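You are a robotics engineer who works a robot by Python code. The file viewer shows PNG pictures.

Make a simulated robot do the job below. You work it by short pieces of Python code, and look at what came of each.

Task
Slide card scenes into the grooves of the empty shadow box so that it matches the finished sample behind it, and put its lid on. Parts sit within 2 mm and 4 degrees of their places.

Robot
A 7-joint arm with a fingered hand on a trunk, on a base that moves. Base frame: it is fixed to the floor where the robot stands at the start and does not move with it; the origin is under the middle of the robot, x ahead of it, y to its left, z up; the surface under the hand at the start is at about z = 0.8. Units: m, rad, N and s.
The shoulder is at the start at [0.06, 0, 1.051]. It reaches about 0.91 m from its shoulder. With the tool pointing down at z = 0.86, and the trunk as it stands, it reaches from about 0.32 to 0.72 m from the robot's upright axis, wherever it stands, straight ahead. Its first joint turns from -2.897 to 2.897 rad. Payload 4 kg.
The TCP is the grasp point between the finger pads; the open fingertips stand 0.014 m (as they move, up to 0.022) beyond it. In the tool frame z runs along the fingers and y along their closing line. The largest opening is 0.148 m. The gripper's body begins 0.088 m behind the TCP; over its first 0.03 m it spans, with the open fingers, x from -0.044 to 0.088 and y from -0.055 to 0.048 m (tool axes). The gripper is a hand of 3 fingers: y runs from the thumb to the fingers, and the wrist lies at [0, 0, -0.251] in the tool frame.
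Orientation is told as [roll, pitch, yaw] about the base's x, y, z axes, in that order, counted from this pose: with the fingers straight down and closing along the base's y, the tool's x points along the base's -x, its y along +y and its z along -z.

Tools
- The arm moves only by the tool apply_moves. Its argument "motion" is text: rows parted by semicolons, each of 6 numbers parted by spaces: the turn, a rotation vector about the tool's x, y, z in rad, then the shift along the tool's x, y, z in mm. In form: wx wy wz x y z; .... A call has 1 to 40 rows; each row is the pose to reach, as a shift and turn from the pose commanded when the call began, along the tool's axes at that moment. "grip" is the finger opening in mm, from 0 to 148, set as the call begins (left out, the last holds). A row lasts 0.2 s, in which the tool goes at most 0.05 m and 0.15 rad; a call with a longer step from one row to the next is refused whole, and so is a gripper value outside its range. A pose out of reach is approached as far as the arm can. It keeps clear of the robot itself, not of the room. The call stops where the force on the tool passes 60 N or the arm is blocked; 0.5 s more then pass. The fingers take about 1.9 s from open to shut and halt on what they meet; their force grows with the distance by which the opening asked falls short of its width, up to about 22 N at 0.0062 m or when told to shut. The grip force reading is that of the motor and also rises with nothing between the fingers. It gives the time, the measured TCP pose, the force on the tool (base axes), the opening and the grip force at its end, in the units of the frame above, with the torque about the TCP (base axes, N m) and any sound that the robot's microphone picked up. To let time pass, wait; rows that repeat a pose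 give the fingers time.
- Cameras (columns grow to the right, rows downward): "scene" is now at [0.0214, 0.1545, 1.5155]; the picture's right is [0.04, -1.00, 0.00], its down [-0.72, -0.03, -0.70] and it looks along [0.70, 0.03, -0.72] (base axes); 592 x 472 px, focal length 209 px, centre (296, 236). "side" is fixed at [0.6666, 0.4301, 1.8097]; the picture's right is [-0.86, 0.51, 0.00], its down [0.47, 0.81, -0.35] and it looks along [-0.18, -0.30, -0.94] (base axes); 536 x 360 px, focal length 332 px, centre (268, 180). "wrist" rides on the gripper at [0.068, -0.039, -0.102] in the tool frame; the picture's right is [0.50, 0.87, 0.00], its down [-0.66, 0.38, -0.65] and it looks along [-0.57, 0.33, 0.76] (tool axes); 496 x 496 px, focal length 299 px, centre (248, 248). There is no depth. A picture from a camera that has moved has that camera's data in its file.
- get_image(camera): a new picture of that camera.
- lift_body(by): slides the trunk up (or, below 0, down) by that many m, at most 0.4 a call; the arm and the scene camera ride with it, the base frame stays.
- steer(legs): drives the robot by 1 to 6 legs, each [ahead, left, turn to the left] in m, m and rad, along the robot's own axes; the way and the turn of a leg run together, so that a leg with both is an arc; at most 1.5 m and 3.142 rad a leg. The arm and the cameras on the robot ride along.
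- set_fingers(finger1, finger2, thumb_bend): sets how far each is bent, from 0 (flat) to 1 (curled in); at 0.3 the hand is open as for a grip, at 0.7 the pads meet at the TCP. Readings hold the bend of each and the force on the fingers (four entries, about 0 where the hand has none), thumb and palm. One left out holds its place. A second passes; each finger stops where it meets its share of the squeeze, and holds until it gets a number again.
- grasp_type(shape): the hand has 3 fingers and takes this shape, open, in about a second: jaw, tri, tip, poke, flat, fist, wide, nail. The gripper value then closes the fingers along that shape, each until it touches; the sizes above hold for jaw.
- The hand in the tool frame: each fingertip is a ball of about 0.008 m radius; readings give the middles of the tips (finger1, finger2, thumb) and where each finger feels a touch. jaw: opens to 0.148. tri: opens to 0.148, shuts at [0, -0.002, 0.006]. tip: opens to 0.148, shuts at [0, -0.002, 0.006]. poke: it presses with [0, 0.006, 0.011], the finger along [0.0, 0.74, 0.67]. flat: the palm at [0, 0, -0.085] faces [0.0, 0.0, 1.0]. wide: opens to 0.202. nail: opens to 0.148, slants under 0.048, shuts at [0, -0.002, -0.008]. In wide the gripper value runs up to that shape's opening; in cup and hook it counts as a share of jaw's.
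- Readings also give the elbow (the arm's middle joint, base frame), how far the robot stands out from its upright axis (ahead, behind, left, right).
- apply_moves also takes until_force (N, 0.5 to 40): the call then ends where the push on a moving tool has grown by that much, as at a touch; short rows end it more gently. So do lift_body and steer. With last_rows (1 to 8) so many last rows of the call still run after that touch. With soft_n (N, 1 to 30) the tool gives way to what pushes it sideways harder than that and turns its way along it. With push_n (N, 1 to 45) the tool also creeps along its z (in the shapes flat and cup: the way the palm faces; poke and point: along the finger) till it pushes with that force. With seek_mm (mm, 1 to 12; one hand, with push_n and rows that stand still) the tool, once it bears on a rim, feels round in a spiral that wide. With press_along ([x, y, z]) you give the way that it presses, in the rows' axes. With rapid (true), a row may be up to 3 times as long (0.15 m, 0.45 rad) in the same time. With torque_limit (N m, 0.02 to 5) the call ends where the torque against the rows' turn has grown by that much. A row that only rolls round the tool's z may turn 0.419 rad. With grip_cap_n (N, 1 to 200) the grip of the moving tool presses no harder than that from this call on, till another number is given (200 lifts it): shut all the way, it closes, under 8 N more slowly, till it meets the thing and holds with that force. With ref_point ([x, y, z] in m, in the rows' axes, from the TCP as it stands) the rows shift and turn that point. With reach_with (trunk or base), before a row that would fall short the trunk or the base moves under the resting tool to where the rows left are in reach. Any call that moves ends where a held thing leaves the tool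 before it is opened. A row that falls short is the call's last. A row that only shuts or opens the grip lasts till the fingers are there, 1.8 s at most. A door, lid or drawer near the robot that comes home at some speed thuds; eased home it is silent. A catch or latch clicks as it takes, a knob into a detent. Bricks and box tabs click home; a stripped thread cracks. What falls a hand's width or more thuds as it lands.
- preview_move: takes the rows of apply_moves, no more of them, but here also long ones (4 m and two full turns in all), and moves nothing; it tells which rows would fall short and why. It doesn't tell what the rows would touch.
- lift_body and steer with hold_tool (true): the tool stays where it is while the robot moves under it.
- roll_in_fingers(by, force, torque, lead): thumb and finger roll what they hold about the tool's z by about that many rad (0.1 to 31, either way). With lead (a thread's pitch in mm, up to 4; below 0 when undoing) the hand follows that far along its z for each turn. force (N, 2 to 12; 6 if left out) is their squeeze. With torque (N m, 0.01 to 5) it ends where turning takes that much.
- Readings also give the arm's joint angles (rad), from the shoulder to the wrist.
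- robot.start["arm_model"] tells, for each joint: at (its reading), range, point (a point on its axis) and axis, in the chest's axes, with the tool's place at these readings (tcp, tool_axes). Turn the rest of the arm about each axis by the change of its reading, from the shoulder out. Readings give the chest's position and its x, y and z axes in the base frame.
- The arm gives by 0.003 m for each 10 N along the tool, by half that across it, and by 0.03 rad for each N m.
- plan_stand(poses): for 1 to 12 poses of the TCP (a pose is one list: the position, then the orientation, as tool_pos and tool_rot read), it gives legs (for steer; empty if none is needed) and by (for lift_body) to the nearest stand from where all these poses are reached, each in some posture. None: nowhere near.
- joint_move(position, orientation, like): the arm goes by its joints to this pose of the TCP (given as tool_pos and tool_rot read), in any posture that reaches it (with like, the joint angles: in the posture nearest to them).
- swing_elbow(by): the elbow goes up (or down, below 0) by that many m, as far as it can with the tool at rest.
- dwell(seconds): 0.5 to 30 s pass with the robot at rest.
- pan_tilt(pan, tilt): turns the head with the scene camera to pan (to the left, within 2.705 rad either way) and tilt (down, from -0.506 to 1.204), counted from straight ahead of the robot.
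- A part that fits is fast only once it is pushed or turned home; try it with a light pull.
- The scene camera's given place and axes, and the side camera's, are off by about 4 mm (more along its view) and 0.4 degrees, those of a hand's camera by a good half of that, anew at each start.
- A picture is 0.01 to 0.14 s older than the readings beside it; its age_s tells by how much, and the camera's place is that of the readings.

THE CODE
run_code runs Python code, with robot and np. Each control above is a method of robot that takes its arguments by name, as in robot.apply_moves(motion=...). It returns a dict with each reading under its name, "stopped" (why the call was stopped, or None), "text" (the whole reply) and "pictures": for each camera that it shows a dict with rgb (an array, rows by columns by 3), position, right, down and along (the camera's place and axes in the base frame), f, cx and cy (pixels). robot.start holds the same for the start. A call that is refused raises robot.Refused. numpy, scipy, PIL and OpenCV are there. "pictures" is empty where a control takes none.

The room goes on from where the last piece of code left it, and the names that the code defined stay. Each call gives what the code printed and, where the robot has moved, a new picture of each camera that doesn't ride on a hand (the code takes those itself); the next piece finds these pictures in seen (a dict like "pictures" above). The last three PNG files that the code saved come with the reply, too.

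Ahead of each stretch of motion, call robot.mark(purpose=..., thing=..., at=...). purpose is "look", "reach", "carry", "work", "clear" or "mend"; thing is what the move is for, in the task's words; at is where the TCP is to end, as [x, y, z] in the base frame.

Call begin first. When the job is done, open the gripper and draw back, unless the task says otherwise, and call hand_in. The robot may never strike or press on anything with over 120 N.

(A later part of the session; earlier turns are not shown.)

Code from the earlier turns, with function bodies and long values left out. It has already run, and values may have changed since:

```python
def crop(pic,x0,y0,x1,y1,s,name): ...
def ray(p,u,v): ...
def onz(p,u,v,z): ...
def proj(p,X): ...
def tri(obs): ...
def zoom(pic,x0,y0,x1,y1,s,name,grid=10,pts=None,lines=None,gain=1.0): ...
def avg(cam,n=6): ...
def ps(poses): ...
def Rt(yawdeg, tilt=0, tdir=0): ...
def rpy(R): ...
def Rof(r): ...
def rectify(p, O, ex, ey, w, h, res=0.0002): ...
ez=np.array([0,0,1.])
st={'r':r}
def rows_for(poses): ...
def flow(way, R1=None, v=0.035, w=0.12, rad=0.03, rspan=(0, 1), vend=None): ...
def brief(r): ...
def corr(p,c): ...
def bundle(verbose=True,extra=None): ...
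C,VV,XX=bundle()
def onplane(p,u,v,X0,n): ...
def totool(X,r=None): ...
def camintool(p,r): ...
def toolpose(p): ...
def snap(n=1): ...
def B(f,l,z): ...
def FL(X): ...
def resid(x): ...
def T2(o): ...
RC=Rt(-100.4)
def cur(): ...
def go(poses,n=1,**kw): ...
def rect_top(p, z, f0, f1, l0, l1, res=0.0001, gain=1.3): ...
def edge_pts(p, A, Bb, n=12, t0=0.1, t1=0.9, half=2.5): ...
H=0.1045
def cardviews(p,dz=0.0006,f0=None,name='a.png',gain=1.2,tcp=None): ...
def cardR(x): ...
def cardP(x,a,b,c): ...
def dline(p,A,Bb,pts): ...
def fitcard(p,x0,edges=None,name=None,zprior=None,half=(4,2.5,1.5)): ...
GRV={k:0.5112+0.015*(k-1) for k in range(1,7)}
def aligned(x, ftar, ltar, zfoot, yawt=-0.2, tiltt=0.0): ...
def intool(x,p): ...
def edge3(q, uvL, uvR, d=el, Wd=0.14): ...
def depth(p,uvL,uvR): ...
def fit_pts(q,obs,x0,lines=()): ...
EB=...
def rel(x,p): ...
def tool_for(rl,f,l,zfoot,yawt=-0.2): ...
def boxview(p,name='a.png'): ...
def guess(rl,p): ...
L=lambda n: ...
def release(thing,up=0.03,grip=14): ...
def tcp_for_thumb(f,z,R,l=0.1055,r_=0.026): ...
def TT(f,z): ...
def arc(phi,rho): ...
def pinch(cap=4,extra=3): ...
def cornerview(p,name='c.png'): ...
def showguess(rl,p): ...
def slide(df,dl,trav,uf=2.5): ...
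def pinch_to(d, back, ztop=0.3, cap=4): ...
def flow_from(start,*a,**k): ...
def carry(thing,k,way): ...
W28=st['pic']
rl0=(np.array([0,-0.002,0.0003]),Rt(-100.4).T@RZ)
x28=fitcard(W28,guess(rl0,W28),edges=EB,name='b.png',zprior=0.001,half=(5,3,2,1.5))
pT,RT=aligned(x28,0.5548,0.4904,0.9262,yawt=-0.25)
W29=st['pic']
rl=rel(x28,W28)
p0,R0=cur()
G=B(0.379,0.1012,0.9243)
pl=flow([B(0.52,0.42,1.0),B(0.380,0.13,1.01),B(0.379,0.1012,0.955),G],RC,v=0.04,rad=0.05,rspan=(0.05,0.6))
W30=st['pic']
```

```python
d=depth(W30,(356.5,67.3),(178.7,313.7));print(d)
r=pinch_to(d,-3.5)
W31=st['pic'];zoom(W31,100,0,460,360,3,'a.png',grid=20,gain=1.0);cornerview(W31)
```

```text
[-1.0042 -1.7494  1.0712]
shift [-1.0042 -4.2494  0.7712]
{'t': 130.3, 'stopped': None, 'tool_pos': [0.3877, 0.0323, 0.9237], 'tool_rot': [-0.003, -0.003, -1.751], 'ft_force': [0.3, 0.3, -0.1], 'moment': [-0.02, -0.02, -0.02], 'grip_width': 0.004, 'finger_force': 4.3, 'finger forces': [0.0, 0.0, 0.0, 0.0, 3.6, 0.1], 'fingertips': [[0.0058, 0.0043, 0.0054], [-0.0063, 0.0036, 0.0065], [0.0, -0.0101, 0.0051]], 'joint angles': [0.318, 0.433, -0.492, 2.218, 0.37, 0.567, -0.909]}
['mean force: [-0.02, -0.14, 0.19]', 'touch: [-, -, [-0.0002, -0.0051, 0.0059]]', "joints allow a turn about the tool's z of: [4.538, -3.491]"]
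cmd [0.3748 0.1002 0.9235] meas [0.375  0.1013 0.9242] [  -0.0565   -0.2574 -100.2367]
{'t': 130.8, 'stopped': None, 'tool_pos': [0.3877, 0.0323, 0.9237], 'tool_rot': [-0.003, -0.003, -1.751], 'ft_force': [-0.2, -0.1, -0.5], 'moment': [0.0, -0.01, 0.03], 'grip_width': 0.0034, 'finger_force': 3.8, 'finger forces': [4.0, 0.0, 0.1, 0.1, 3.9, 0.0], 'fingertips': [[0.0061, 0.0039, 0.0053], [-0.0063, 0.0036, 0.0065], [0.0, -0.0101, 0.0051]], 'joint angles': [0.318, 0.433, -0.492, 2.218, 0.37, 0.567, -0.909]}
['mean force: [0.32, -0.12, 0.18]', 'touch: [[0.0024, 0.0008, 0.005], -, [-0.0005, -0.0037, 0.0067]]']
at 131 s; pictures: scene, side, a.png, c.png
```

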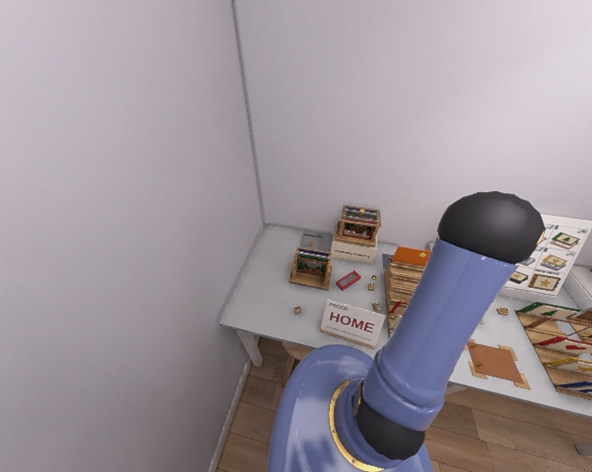

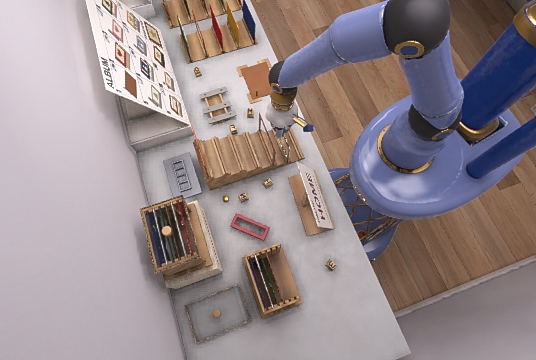

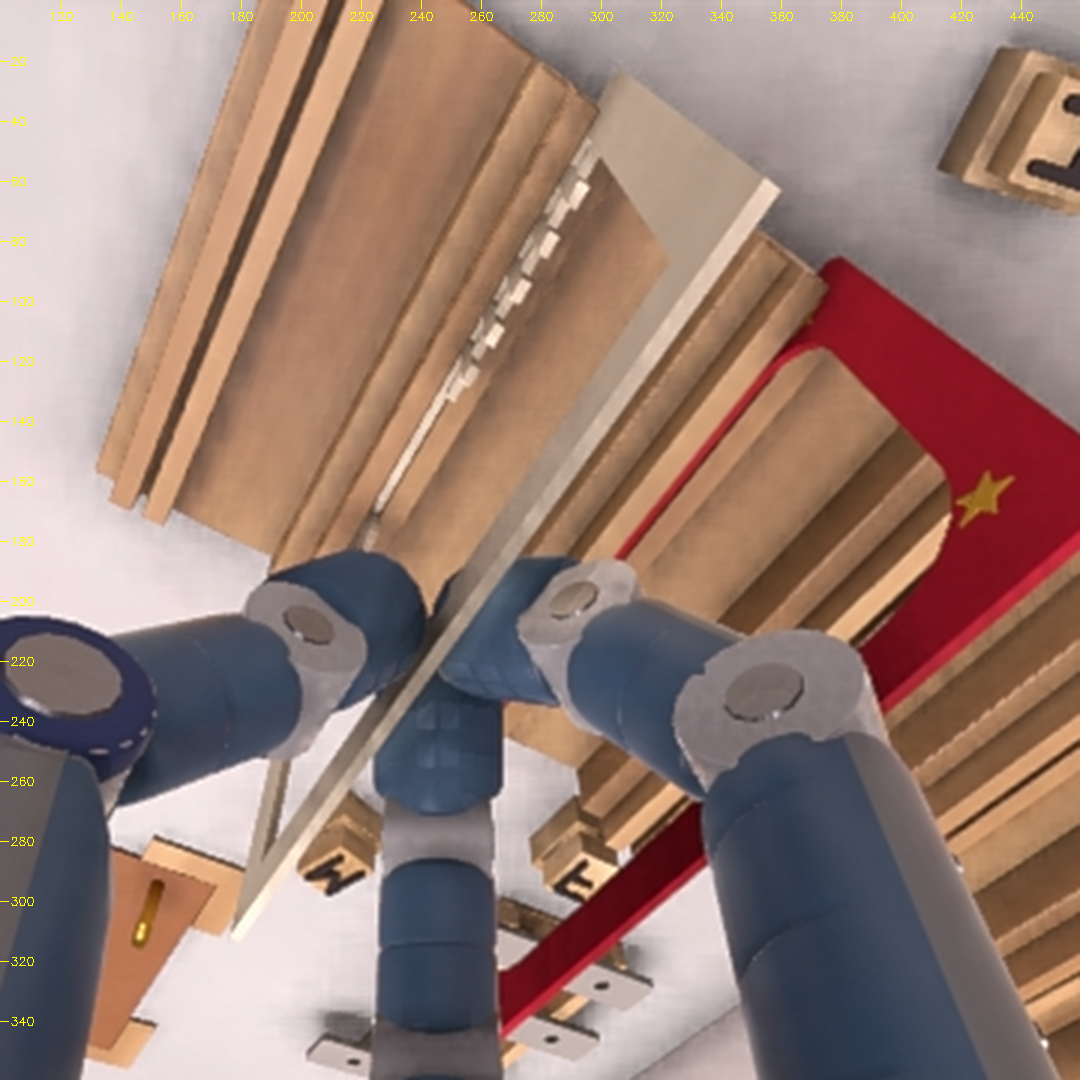

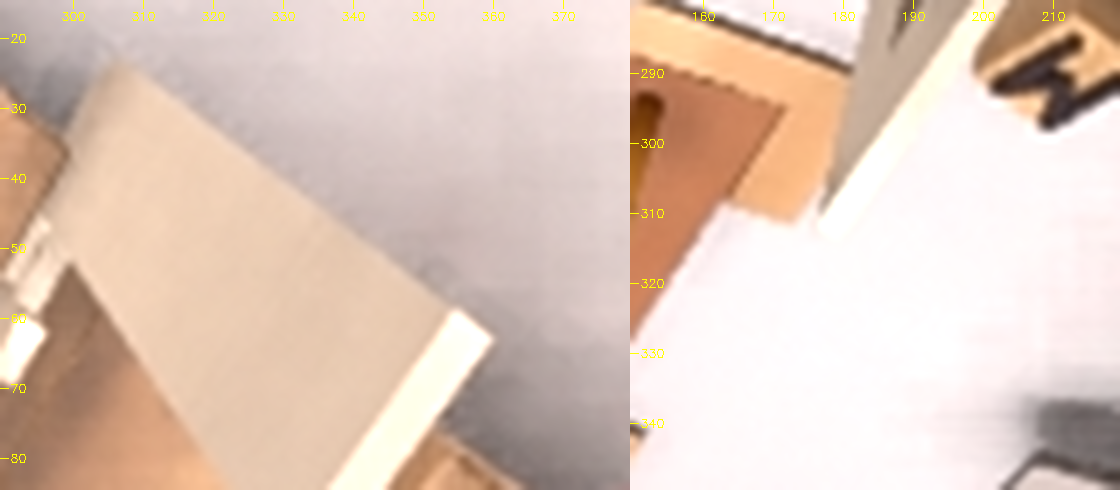

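```python
print(depth(W31,(360,63.2),(178.8,313.8)))
p0,R0=cur()
robot.mark(purpose="carry",thing="cream card scene",at=B(GRV[2]+0.002,0.4905,0.935).tolist())
r=go([(p0+a*ez,R0) for a in (0.002,0.005,0.009,0.014,0.018)],n=3)
W32=st['pic'];zoom(W32,100,0,460,360,3,'a.png',grid=20,gain=1.0);cornerview(W32)
```

```text
[ 0.2792 -1.991   0.0675]
{'t': 132.1, 'stopped': None, 'tool_pos': [0.3871, 0.0302, 0.9419], 'tool_rot': [-0.001, -0.003, -1.751], 'ft_force': [-0.5, -0.3, -0.3], 'moment': [0.02, -0.01, 0.03], 'grip_width': 0.0034, 'finger_force': 4.2, 'finger forces': [0.0, 0.0, 0.0, 0.0, 3.8, 0.1], 'fingertips': [[0.0061, 0.0039, 0.0053], [-0.0063, 0.0036, 0.0065], [0.0, -0.0101, 0.0051]], 'joint angles': [0.293, 0.389, -0.522, 2.21, 0.33, 0.614, -0.874]}
['touch: [-, -, [0.0, -0.0034, 0.0064]]', "joints allow a turn about the tool's z of: [4.538, -3.491]"]
cmd [0.3748 0.1002 0.9415] meas [0.3749 0.0996 0.942 ] [  -0.0207   -0.2645 -100.2932]
at 132 s; pictures: scene, side, a.png, c.png
```

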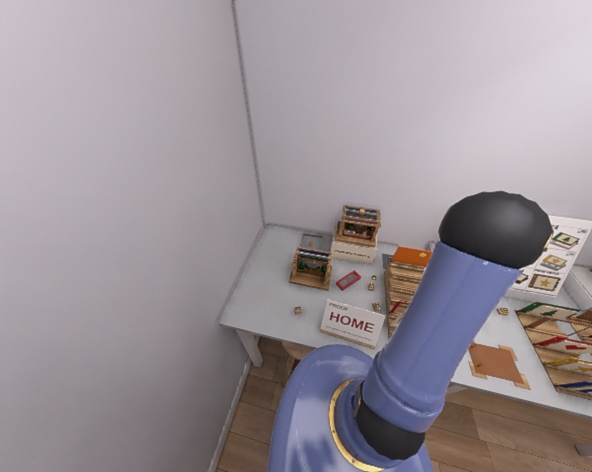

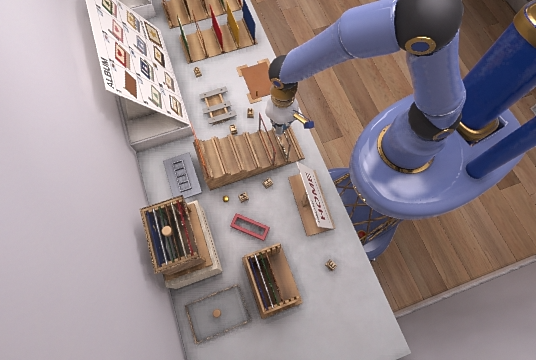

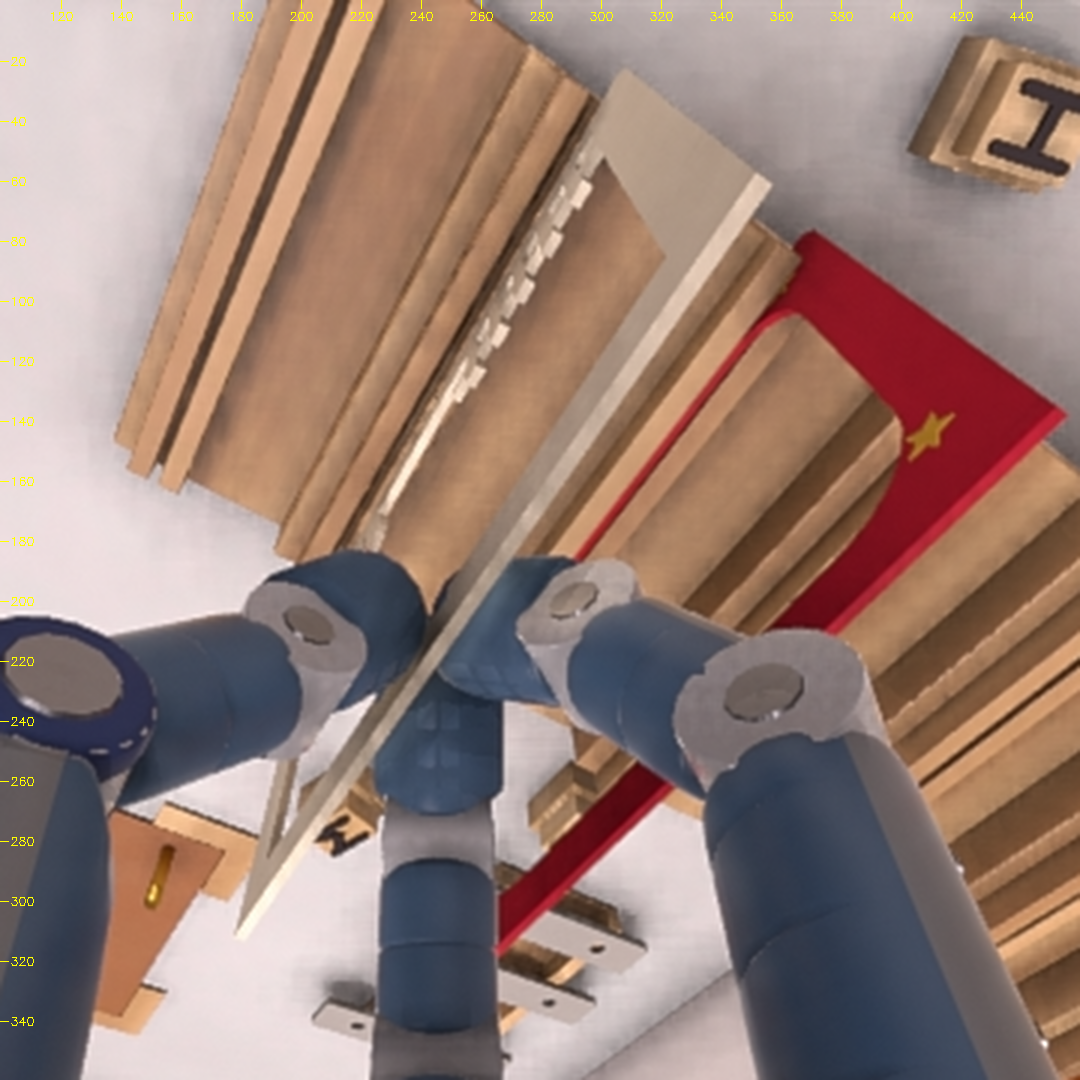

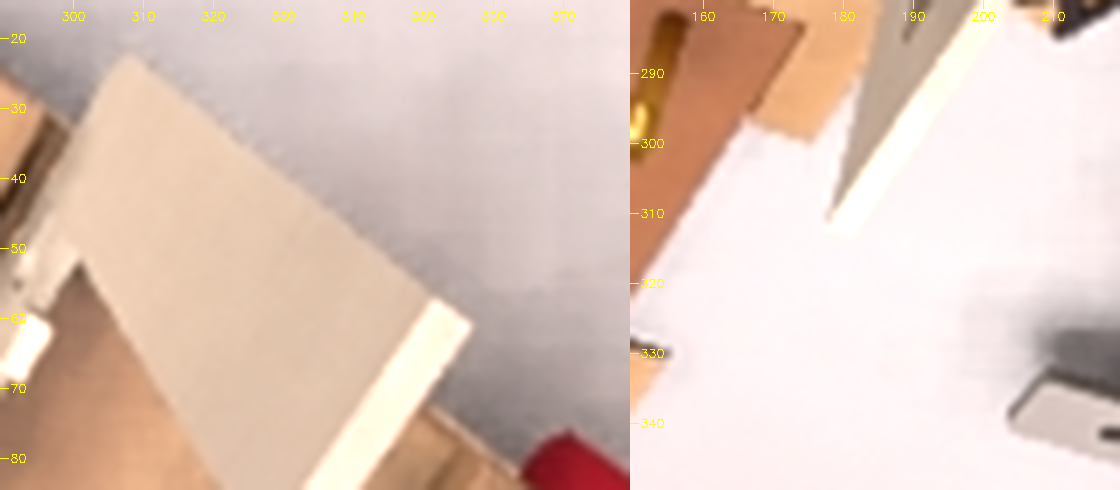

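```python
x32=fit_pts(corr(W32,C[0]),[((.001,.07,0),(357,61)),((.001,-.07,0),(180.3,313.8)),((-.001,.07,-H+0.002),(308,21.7))],guess(rl0,W32),
  lines=[((-.001,.07,0),(-.001,.07,-H),[(352,57)])])
rl=rel(x32,W32)
pT,RT=tool_for(rl,GRV[2]-0.0008,0.4900,0.940);print(FL(pT),np.degrees(rpy(RT)))
p0,R0=cur()
pl=flow([B(0.376,0.101,1.066),B(0.46,0.33,1.062),pT],RT,v=0.024,rad=0.06,rspan=(0.25,0.9));print(len(pl))
r=go(pl,n=4)
W33=st['pic'];boxview(W33)
x33=fitcard(W33,guess(rl,W33),edges=EB,name='b.png',zprior=0.0007,half=(3,2,1.5))
```

```text
top [0.3708 0.0999 0.943 ] [ 0.6904 -1.3735  1.1246] [ 0.1 -0.  -0.1 -0.1 -0.   0.   0.1]
   topL [0.37   0.1699 0.9444]
   topR [0.3717 0.0299 0.9416]
   footL [0.3724 0.1719 0.8399]
   footR [0.3742 0.032  0.8372]
[0.529  0.4897 1.0434] [  -1.3828   -1.403  -101.1772]
24
{'t': 137.4, 'stopped': None, 'tool_pos': [0.6085, 0.3873, 1.0437], 'tool_rot': [-0.024, -0.026, -1.761], 'ft_force': [-1.1, -0.2, 0.3], 'moment': [0.01, 0.04, 0.01], 'grip_width': 0.0034, 'finger_force': 4.3, 'finger forces': [0.0, 0.0, 0.0, 0.0, 3.5, 0.0], 'fingertips': [[0.0061, 0.0039, 0.0053], [-0.0063, 0.0036, 0.0065], [0.0, -0.0101, 0.0051]], 'joint angles': [-0.426, 0.534, -0.272, 1.534, 0.134, 1.124, 0.318]}
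['touch: [-, -, [0.0003, -0.0047, 0.0065]]', "joints allow a turn about the tool's z of: [3.316, -4.189]"]
cmd [0.529  0.4897 1.0434] meas [0.5278 0.4901 1.0436] [  -1.3616   -1.7239 -100.8468]
card top [0.5236 0.4897 1.0446] yaw,tilt,roll [ 0.4469 -0.2143 -0.4461] sd [0.0816 0.0669 0.2778 0.0406 0.0488 0.0761] {'topbackL': 0.19, 'topbackR': 0.13, 'left': 0.11, 'right': 0.13, 'bottom': 0.55}
 foot L [0.5234 0.5589 0.9395] foot R [0.5245 0.4189 0.9406]
at 137 s; pictures: scene, side, a.png, b.png
```

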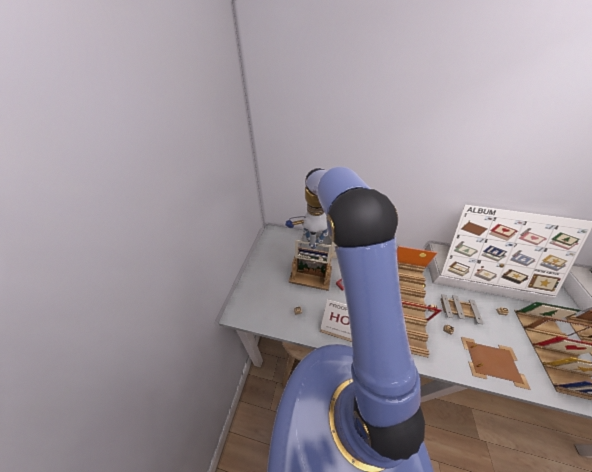

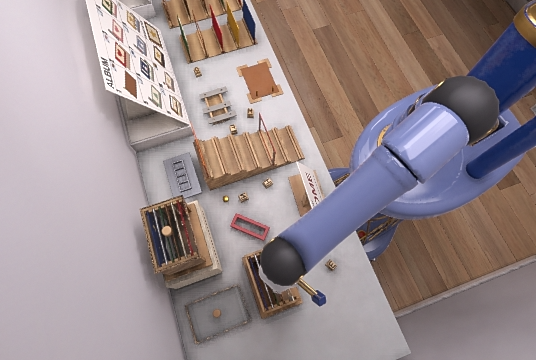

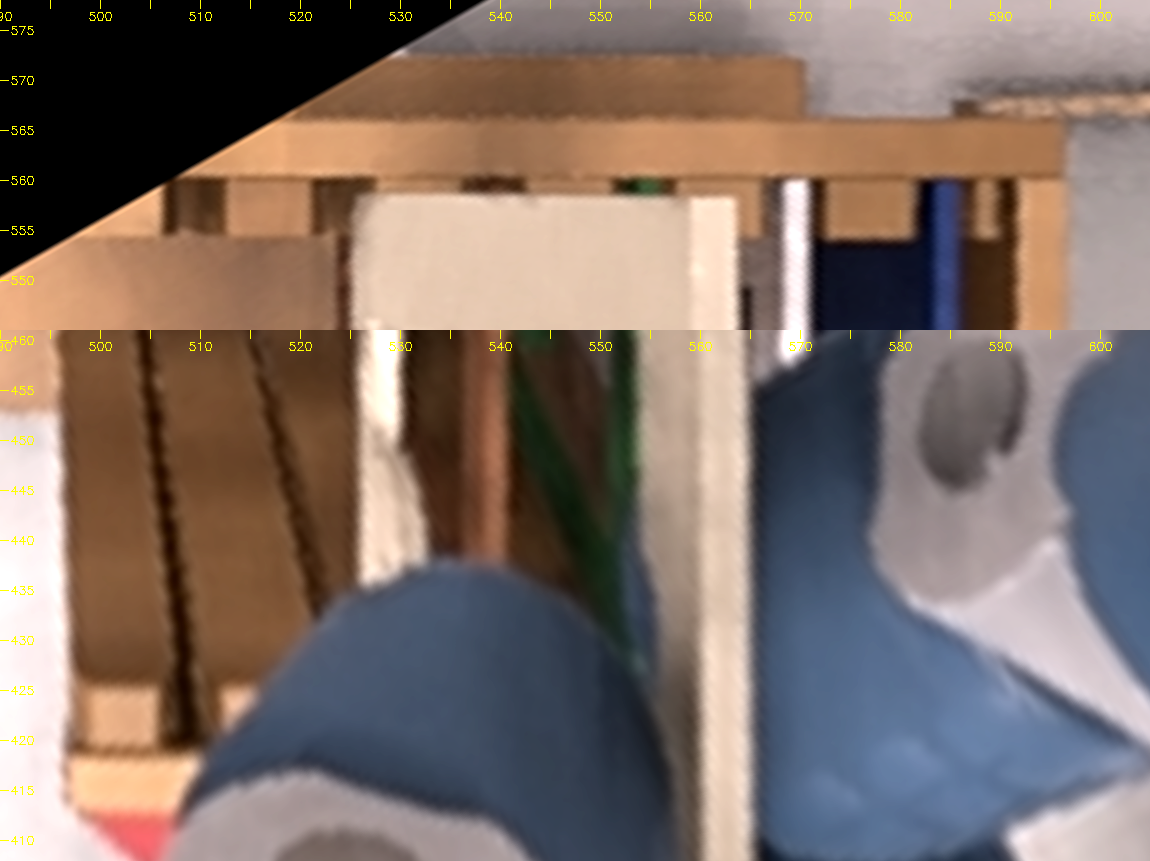

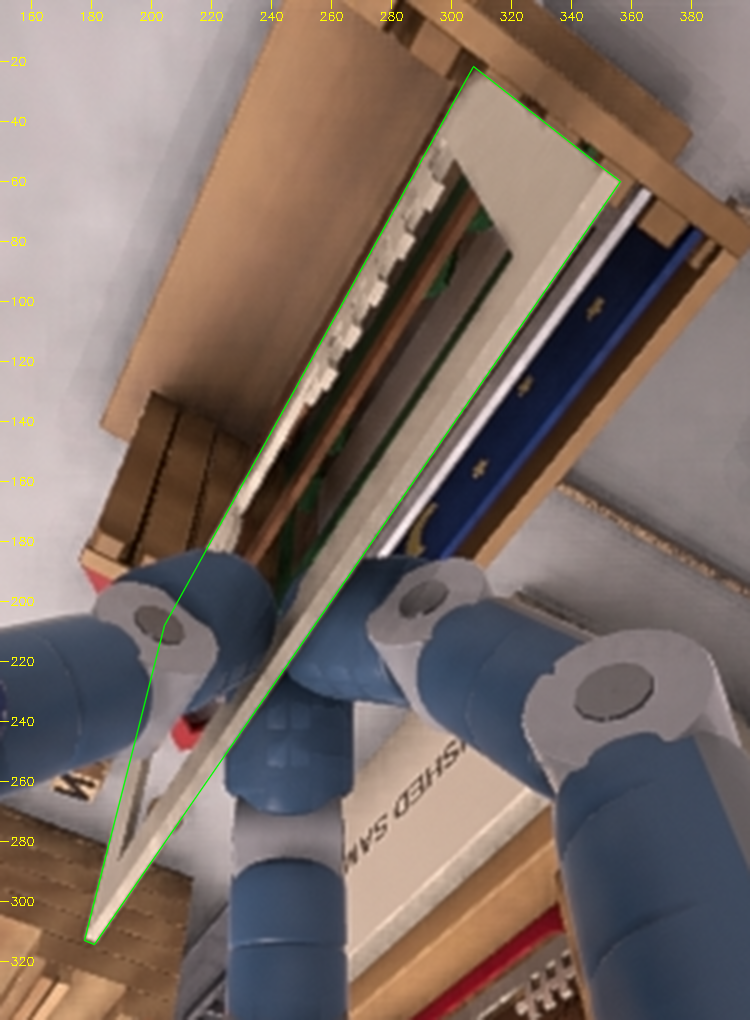

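```python
pT,RT=aligned(x33,0.5241,0.4894,0.9262,yawt=-0.3)
print(FL(pT),np.degrees(rpy(RT)))
r=go(flow([pT],RT,v=0.007),n=3)
W34=st['pic'];boxview(W34)
rl=rel(x33,W33)
x34=fitcard(W34,showguess(rl,W34),edges=EB,zprior=0.0005,half=(2,1.5))
```

```text
[0.5295 0.4894 1.0295] [  -1.6066   -0.9616 -101.9187]
{'t': 138.1, 'stopped': None, 'tool_pos': [0.6084, 0.3866, 1.029], 'tool_rot': [-0.025, -0.018, -1.775], 'ft_force': [0.2, -0.1, -0.2], 'moment': [-0.03, 0.0, -0.01], 'grip_width': 0.0034, 'finger_force': 3.8, 'finger forces': [0.0, 0.0, 0.0, 0.0, 3.7, 0.0], 'fingertips': [[0.0061, 0.0039, 0.0053], [-0.0063, 0.0036, 0.0065], [0.0, -0.0101, 0.0051]], 'joint angles': [-0.419, 0.55, -0.269, 1.553, 0.148, 1.089, 0.319]}
['touch: [-, -, [-0.0004, -0.0041, 0.0064]]', "joints allow a turn about the tool's z of: [3.316, -4.189]"]
cmd [0.5295 0.4894 1.0295] meas [0.5283 0.4901 1.0286] [  -1.4438   -1.0282 -101.7245]
rigid [0.5245 0.4905 1.0294] [-0.435  -0.143   0.2508] [0.5253 0.5609 0.9252] [0.5242 0.4209 0.9246]
card top [0.5246 0.4905 1.0294] yaw,tilt,roll [-0.4675 -0.0345  0.2621] sd [0.0768 0.0667 0.2585 0.038  0.0452 0.0733] {'topbackL': 0.11, 'topbackR': 0.4, 'left': 0.09, 'right': 0.18, 'bottom': 0.14}
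 foot L [0.5252 0.561  0.9252] foot R [0.5241 0.421  0.9246]
at 138 s; pictures: scene, side, a.png
```

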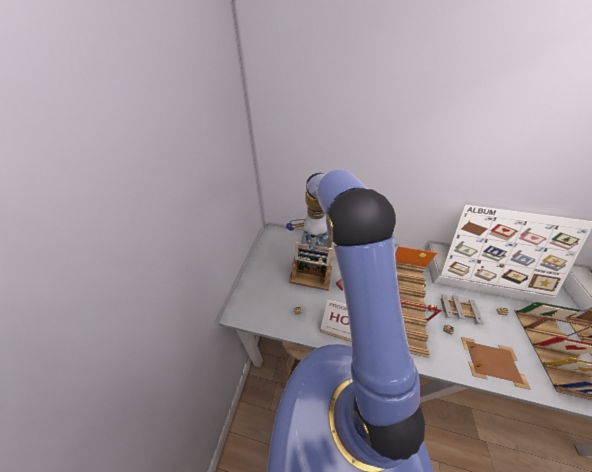

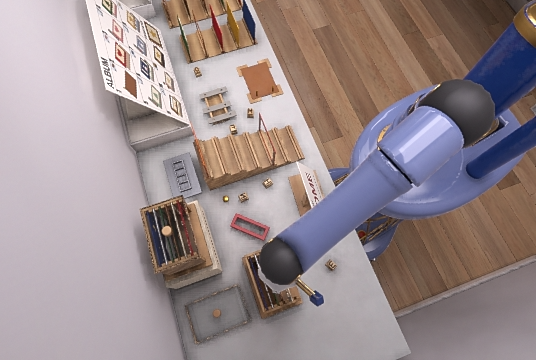

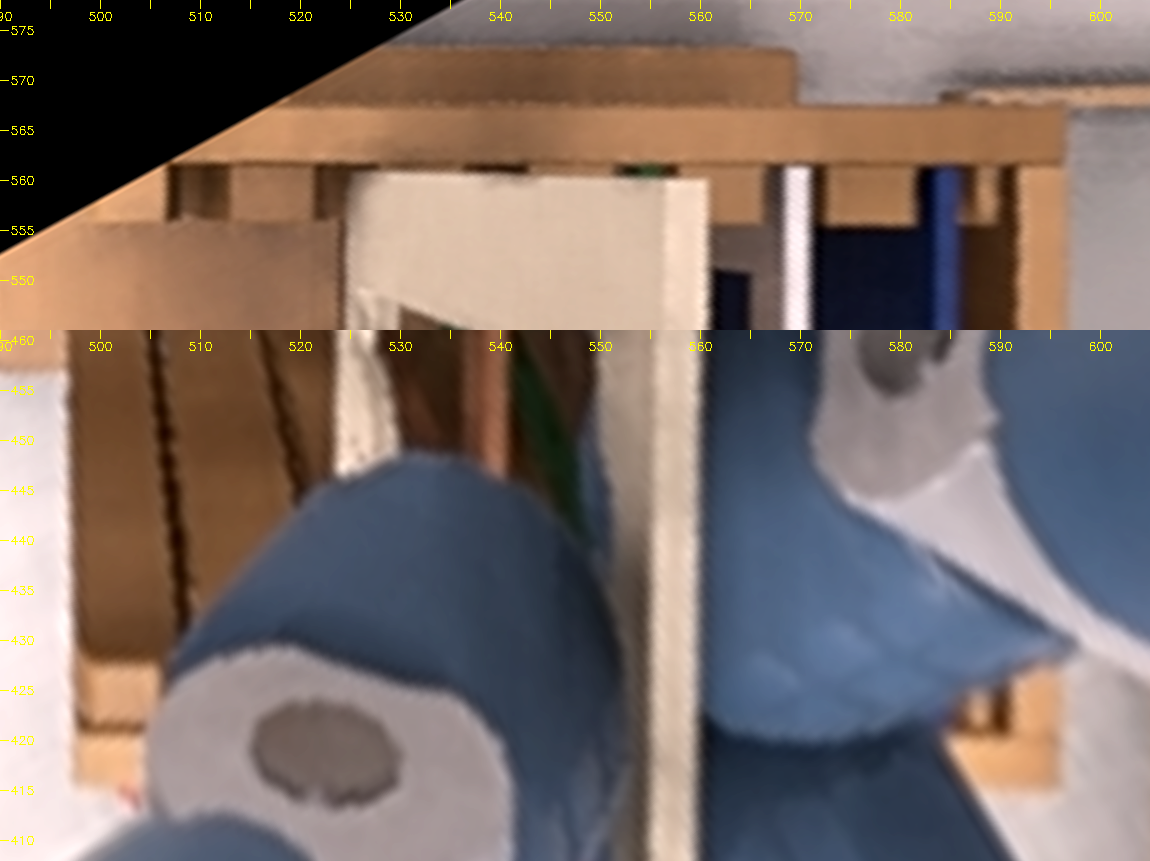

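```python
p0,R0=cur()
robot.mark(purpose="work",thing="cream card scene",at=(p0-0.092*ez).tolist())
r=slide(-0.0003,0.0002,0.092,uf=3.5)
zoom(st['pic'],0,0,496,400,2,'a.png',grid=20)
```

```text
{'t': 142.5, 'stopped': None, 'tool_pos': [0.609, 0.3868, 0.9375], 'tool_rot': [-0.025, -0.018, -1.775], 'ft_force': [-1.4, -0.7, 0.1], 'moment': [-0.02, 0.0, -0.03], 'grip_width': 0.0035, 'finger_force': 4.3, 'finger forces': [0.1, 0.0, 0.1, 0.0, 4.1, 0.1], 'fingertips': [[0.0061, 0.0039, 0.0053], [-0.006, 0.0041, 0.0043], [0.0, -0.0101, 0.0051]], 'joint angles': [-0.396, 0.689, -0.234, 1.63, 0.183, 0.874, 0.297]}
['touch: [-, -, [0.0002, -0.0035, 0.006]]', "joints allow a turn about the tool's z of: [3.316, -4.189]"]
cmd [0.5292 0.4896 0.9375] meas [0.5293 0.4916 0.9374] [  -1.305    -1.0751 -101.6622]
at 143 s; pictures: scene, side, a.png
```

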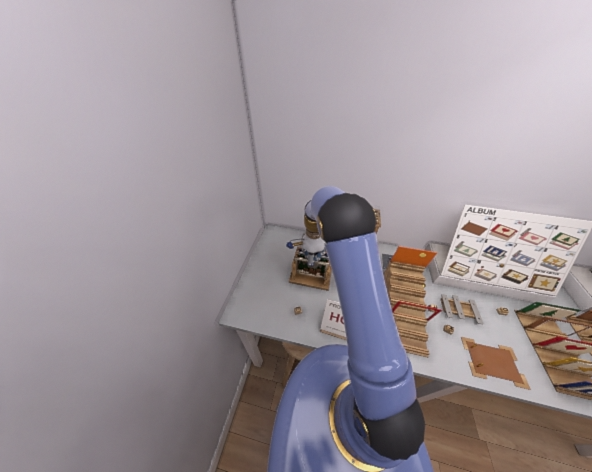

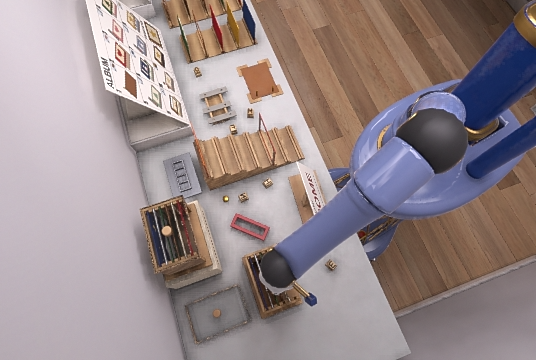

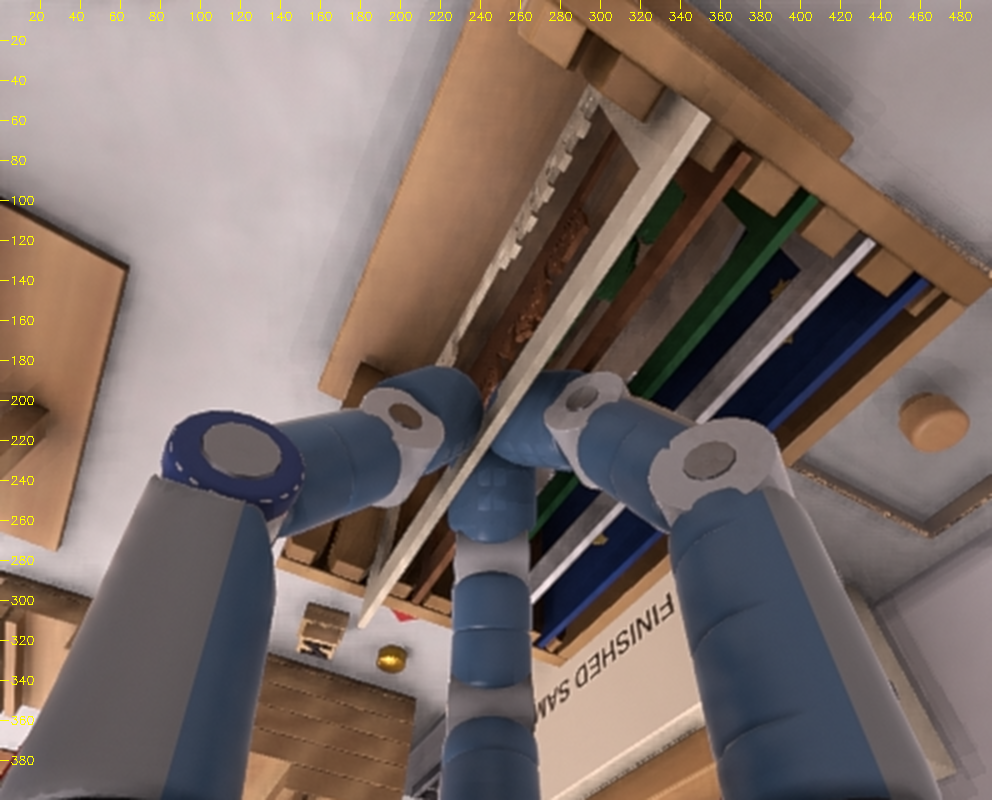

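```python
r=release("cream card scene");boxview(st['pic'],'b.png')
G=B(0.4240,0.1008,0.9393)
robot.mark(purpose="reach",thing="red card scene",at=G.tolist())
pl=flow([B(0.505,0.42,1.0),B(0.425,0.135,1.02),B(0.424,0.1008,0.97),G],RC,v=0.04,rad=0.05,rspan=(0.05,0.6))
print(len(pl),robot.preview_move(motion=rows_for(pl))['text'].split('\n')[0])
r=go(pl,grip=36,n=3)
W35=st['pic'];zoom(W35,100,0,460,360,3,'a.png',grid=20,gain=1.0);cornerview(W35)
```

```text
{'t': 144.8, 'stopped': None, 'tool_pos': [0.6103, 0.3889, 0.9665], 'tool_rot': [-0.023, -0.018, -1.775], 'ft_force': [-1.0, -0.5, -0.4], 'moment': [-0.01, 0.0, -0.01], 'grip_width': 0.0129, 'finger_force': 0.0, 'finger forces': [0.1, 0.0, 0.0, 0.1, 0.0, 0.0], 'fingertips': [[0.0123, 0.0079, 0.0056], [-0.0119, 0.0079, 0.0057], [0.0001, -0.0152, 0.0056]], 'joint angles': [-0.403, 0.637, -0.243, 1.614, 0.169, 0.939, 0.307]}
["joints allow a turn about the tool's z of: [3.316, -4.189]"]
cmd [0.5292 0.4896 0.9675] meas [0.5292 0.492  0.967 ] [  -1.3193   -1.0275 -101.7345]
14 every row is in reach
{'t': 148.0, 'stopped': None, 'tool_pos': [0.4373, 0.0232, 0.9384], 'tool_rot': [-0.001, 0.002, -1.752], 'ft_force': [0.1, 0.7, -0.2], 'moment': [-0.02, 0.0, 0.01], 'grip_width': 0.0334, 'finger_force': 0.2, 'finger forces': [0.1, 0.0, 0.1, 0.0, 0.1, 0.1], 'fingertips': [[0.0211, 0.0134, 0.0065], [-0.022, 0.013, 0.0061], [0.0001, -0.0258, 0.0056]], 'joint angles': [0.34, 0.476, -0.408, 2.053, 0.298, 0.668, -0.764]}
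["joints allow a turn about the tool's z of: [4.538, -3.491]"]
cmd [0.424  0.1008 0.9393] meas [0.4251 0.1011 0.9387] [   0.0118    0.0871 -100.4772]
at 148 s; pictures: scene, side, b.png, a.png, c.png
```

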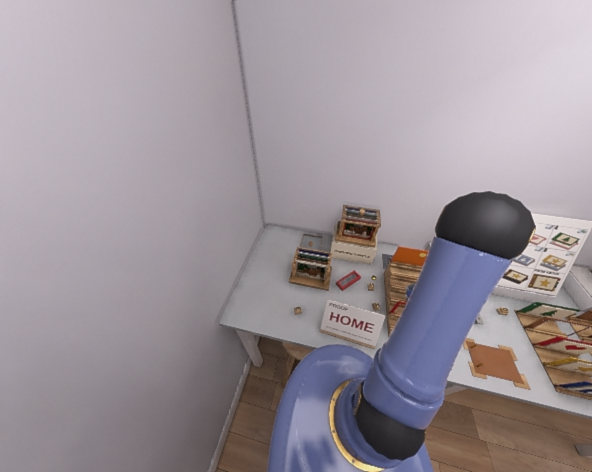

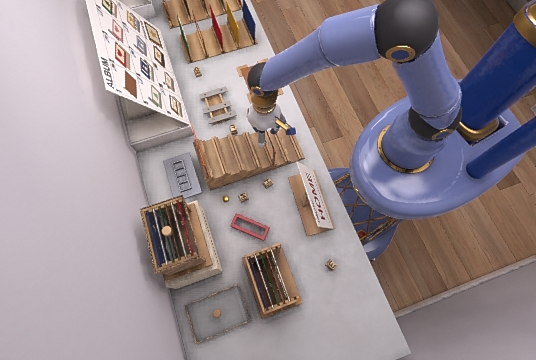

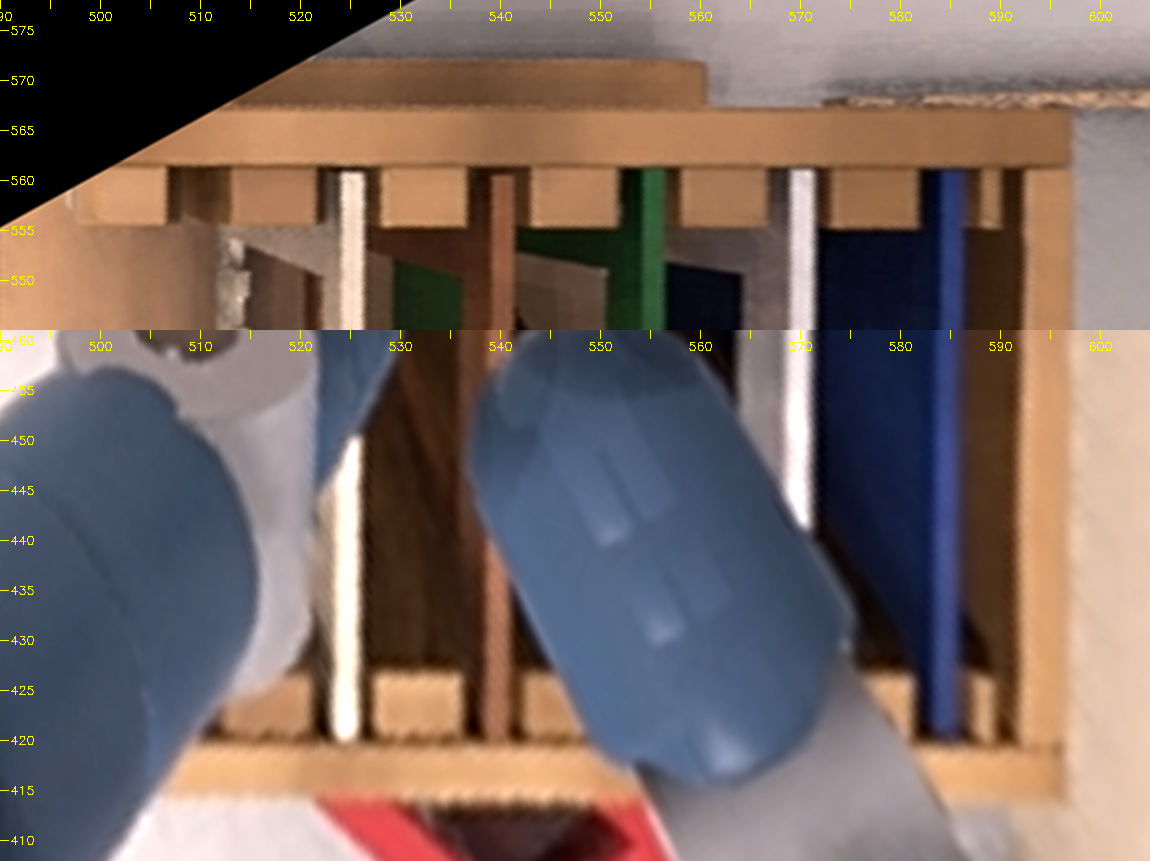

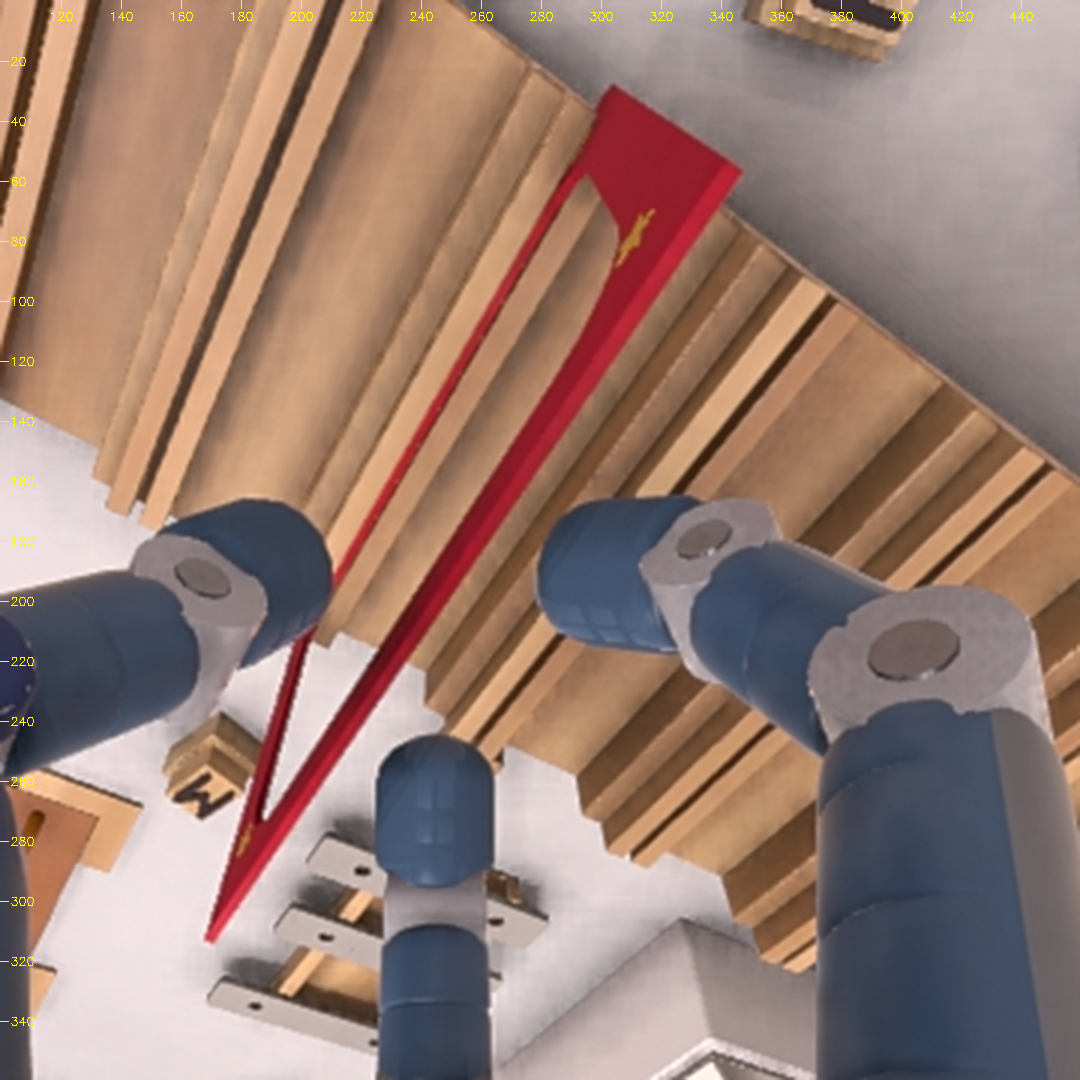

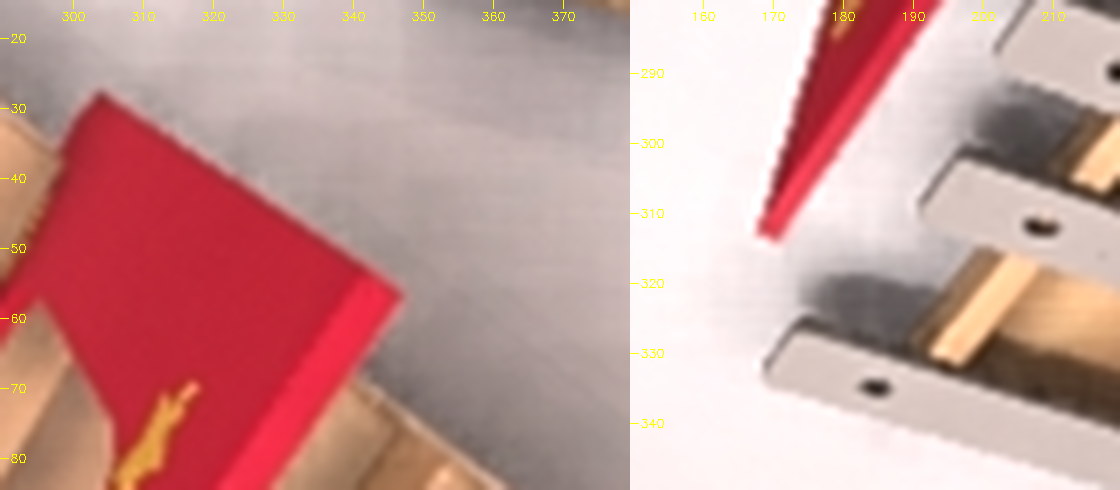

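```python
import inspect
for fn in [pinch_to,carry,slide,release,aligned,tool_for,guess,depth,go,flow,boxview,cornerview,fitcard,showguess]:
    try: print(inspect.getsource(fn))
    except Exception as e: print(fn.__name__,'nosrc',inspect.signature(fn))
print(depth(W35,(347.2,56.7),(170.7,314.5)))
print(rl0)
from PIL import Image
Image.fromarray(W35['rgb']).resize((992,992),Image.BICUBIC).save('w35.png')
```

```text
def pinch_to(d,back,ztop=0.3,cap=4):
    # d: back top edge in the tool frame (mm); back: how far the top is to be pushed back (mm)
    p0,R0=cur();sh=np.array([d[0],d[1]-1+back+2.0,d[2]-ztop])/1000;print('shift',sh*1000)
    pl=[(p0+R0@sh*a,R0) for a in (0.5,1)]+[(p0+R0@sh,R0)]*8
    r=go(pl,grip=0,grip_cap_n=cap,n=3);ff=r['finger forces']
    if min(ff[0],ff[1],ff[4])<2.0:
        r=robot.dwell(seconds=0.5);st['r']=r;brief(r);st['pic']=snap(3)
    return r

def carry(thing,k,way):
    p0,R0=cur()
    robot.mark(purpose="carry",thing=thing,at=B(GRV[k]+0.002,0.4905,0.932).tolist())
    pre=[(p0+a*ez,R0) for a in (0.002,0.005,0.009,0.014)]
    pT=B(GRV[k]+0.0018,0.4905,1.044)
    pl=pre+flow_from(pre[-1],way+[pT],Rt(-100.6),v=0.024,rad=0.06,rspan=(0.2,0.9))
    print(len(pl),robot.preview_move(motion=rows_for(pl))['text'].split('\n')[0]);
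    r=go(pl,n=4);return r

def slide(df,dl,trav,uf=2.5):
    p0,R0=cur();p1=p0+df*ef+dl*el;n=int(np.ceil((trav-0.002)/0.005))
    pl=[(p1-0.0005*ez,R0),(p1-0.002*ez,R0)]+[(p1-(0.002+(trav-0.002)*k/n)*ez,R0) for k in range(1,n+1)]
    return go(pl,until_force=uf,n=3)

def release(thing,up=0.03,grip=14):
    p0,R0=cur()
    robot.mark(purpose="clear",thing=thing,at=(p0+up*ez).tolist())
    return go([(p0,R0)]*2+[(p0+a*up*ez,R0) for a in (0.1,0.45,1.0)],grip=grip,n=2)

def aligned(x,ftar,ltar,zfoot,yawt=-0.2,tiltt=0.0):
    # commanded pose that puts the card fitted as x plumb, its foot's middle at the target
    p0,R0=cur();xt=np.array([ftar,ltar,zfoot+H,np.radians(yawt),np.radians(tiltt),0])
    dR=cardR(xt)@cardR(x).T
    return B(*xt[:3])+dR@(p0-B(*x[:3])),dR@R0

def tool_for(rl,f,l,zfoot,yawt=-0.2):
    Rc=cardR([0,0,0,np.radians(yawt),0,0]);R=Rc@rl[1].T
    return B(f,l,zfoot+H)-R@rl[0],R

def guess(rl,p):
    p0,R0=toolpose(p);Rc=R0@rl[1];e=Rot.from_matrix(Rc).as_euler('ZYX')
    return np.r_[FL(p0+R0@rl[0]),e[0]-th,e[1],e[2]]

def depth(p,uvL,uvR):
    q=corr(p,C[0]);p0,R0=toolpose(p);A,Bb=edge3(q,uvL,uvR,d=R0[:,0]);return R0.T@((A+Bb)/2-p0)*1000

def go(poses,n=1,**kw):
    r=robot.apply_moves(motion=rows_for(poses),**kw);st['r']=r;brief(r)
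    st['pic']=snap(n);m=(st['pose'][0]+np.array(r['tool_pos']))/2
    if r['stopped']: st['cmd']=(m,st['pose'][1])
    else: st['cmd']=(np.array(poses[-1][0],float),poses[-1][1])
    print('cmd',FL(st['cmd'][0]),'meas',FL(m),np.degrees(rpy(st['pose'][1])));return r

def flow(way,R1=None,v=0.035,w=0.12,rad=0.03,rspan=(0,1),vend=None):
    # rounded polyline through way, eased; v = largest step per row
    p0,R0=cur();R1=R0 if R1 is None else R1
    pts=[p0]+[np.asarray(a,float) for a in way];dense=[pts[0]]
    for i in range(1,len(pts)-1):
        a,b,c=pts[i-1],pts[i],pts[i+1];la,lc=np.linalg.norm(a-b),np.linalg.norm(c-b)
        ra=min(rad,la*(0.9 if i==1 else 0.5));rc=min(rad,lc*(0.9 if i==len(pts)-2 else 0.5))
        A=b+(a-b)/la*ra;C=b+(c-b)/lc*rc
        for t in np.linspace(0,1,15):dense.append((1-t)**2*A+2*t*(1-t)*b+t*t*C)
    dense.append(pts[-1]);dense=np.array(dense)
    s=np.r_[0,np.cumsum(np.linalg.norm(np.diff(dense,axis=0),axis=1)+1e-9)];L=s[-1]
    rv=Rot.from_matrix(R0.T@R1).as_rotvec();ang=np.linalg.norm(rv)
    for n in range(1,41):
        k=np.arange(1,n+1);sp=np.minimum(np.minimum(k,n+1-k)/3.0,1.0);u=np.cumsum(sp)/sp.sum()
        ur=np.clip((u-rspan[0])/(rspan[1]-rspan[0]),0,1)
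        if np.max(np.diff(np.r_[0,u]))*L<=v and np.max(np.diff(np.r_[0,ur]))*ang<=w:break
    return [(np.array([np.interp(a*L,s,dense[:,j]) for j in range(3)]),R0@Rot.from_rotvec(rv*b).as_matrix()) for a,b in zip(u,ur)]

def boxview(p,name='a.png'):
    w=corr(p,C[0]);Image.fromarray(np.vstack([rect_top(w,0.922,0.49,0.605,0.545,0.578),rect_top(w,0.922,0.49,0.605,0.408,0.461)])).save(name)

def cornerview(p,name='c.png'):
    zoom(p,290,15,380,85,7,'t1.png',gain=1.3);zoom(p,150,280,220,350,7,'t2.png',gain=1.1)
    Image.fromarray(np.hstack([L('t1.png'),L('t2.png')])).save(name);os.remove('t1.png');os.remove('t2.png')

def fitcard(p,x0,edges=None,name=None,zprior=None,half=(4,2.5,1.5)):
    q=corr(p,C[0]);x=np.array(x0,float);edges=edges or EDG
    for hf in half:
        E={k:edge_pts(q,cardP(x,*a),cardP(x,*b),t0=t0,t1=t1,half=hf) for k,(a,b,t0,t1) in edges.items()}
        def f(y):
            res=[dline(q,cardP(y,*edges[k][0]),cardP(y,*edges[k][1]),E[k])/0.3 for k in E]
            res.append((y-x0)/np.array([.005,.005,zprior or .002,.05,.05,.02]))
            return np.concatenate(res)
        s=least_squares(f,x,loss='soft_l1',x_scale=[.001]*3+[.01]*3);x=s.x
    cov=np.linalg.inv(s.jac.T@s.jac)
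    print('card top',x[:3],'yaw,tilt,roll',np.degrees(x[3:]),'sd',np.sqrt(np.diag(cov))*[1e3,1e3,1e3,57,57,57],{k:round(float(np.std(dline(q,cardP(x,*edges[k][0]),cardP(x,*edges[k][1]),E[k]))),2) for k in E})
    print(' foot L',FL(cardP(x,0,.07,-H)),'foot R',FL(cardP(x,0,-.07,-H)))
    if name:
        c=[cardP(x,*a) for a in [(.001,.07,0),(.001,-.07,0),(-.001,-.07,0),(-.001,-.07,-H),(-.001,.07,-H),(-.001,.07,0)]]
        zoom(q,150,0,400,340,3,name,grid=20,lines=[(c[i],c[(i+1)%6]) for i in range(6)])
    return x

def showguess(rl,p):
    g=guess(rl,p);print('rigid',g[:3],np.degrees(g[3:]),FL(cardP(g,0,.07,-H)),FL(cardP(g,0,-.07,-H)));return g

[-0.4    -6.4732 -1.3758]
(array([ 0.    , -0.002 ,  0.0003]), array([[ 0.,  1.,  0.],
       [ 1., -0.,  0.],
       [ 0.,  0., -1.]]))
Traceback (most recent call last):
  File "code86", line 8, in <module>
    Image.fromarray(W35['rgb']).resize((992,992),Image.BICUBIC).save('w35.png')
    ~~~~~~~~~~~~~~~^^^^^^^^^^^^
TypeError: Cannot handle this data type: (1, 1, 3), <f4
at 148 s; pictures: none, as the robot has not moved
```

```python
d=depth(W35,(347.2,56.7),(170.7,314.5))
r=pinch_to(d,3.5);W36=st['pic']
cornerview(W36)
zoom(W36,0,0,496,496,2,'w36.png',grid=50)
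```

```text
shift [-0.4    -1.9732 -1.6758]
{'t': 150.1, 'stopped': None, 'tool_pos': [0.4357, 0.0233, 0.9402], 'tool_rot': [-0.001, 0.002, -1.752], 'ft_force': [-0.4, 0.2, 0.2], 'moment': [0.01, -0.01, 0.01], 'grip_width': 0.0027, 'finger_force': 4.1, 'finger forces': [4.1, 0.0, 0.0, 0.1, 4.3, 0.0], 'fingertips': [[0.007, 0.004, 0.0058], [-0.0064, 0.004, 0.0057], [0.0003, -0.0097, 0.0058]], 'joint angles': [0.342, 0.468, -0.412, 2.063, 0.295, 0.667, -0.766]}
['mean force: [0.04, -0.04, 0.25]', 'touch: [[0.0038, 0.0003, 0.0063], -, [0.0001, -0.0034, 0.0059]]', "joints allow a turn about the tool's z of: [4.538, -3.491]"]
cmd [0.422  0.1004 0.941 ] meas [0.4232 0.1017 0.9404] [  -0.0776    0.122  -100.3374]
{'t': 150.6, 'stopped': None, 'tool_pos': [0.4357, 0.0233, 0.9402], 'tool_rot': [-0.001, 0.002, -1.752], 'ft_force': [0.3, -0.1, 0.6], 'moment': [-0.02, 0.04, 0.02], 'grip_width': 0.0023, 'finger_force': 4.5, 'finger forces': [4.1, 3.1, 0.0, 0.0, 4.3, 0.1], 'fingertips': [[0.007, 0.004, 0.0058], [-0.0064, 0.004, 0.0057], [0.0003, -0.0097, 0.0058]], 'joint angles': [0.342, 0.468, -0.412, 2.063, 0.295, 0.667, -0.766]}
['mean force: [0.19, -0.33, -0.02]', 'touch: [[0.0045, 0.0002, 0.005], [-0.0046, 0.001, 0.0052], [0.0005, -0.0035, 0.0057]]']
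at 151 s; pictures: scene, side, c.png, w36.png
```

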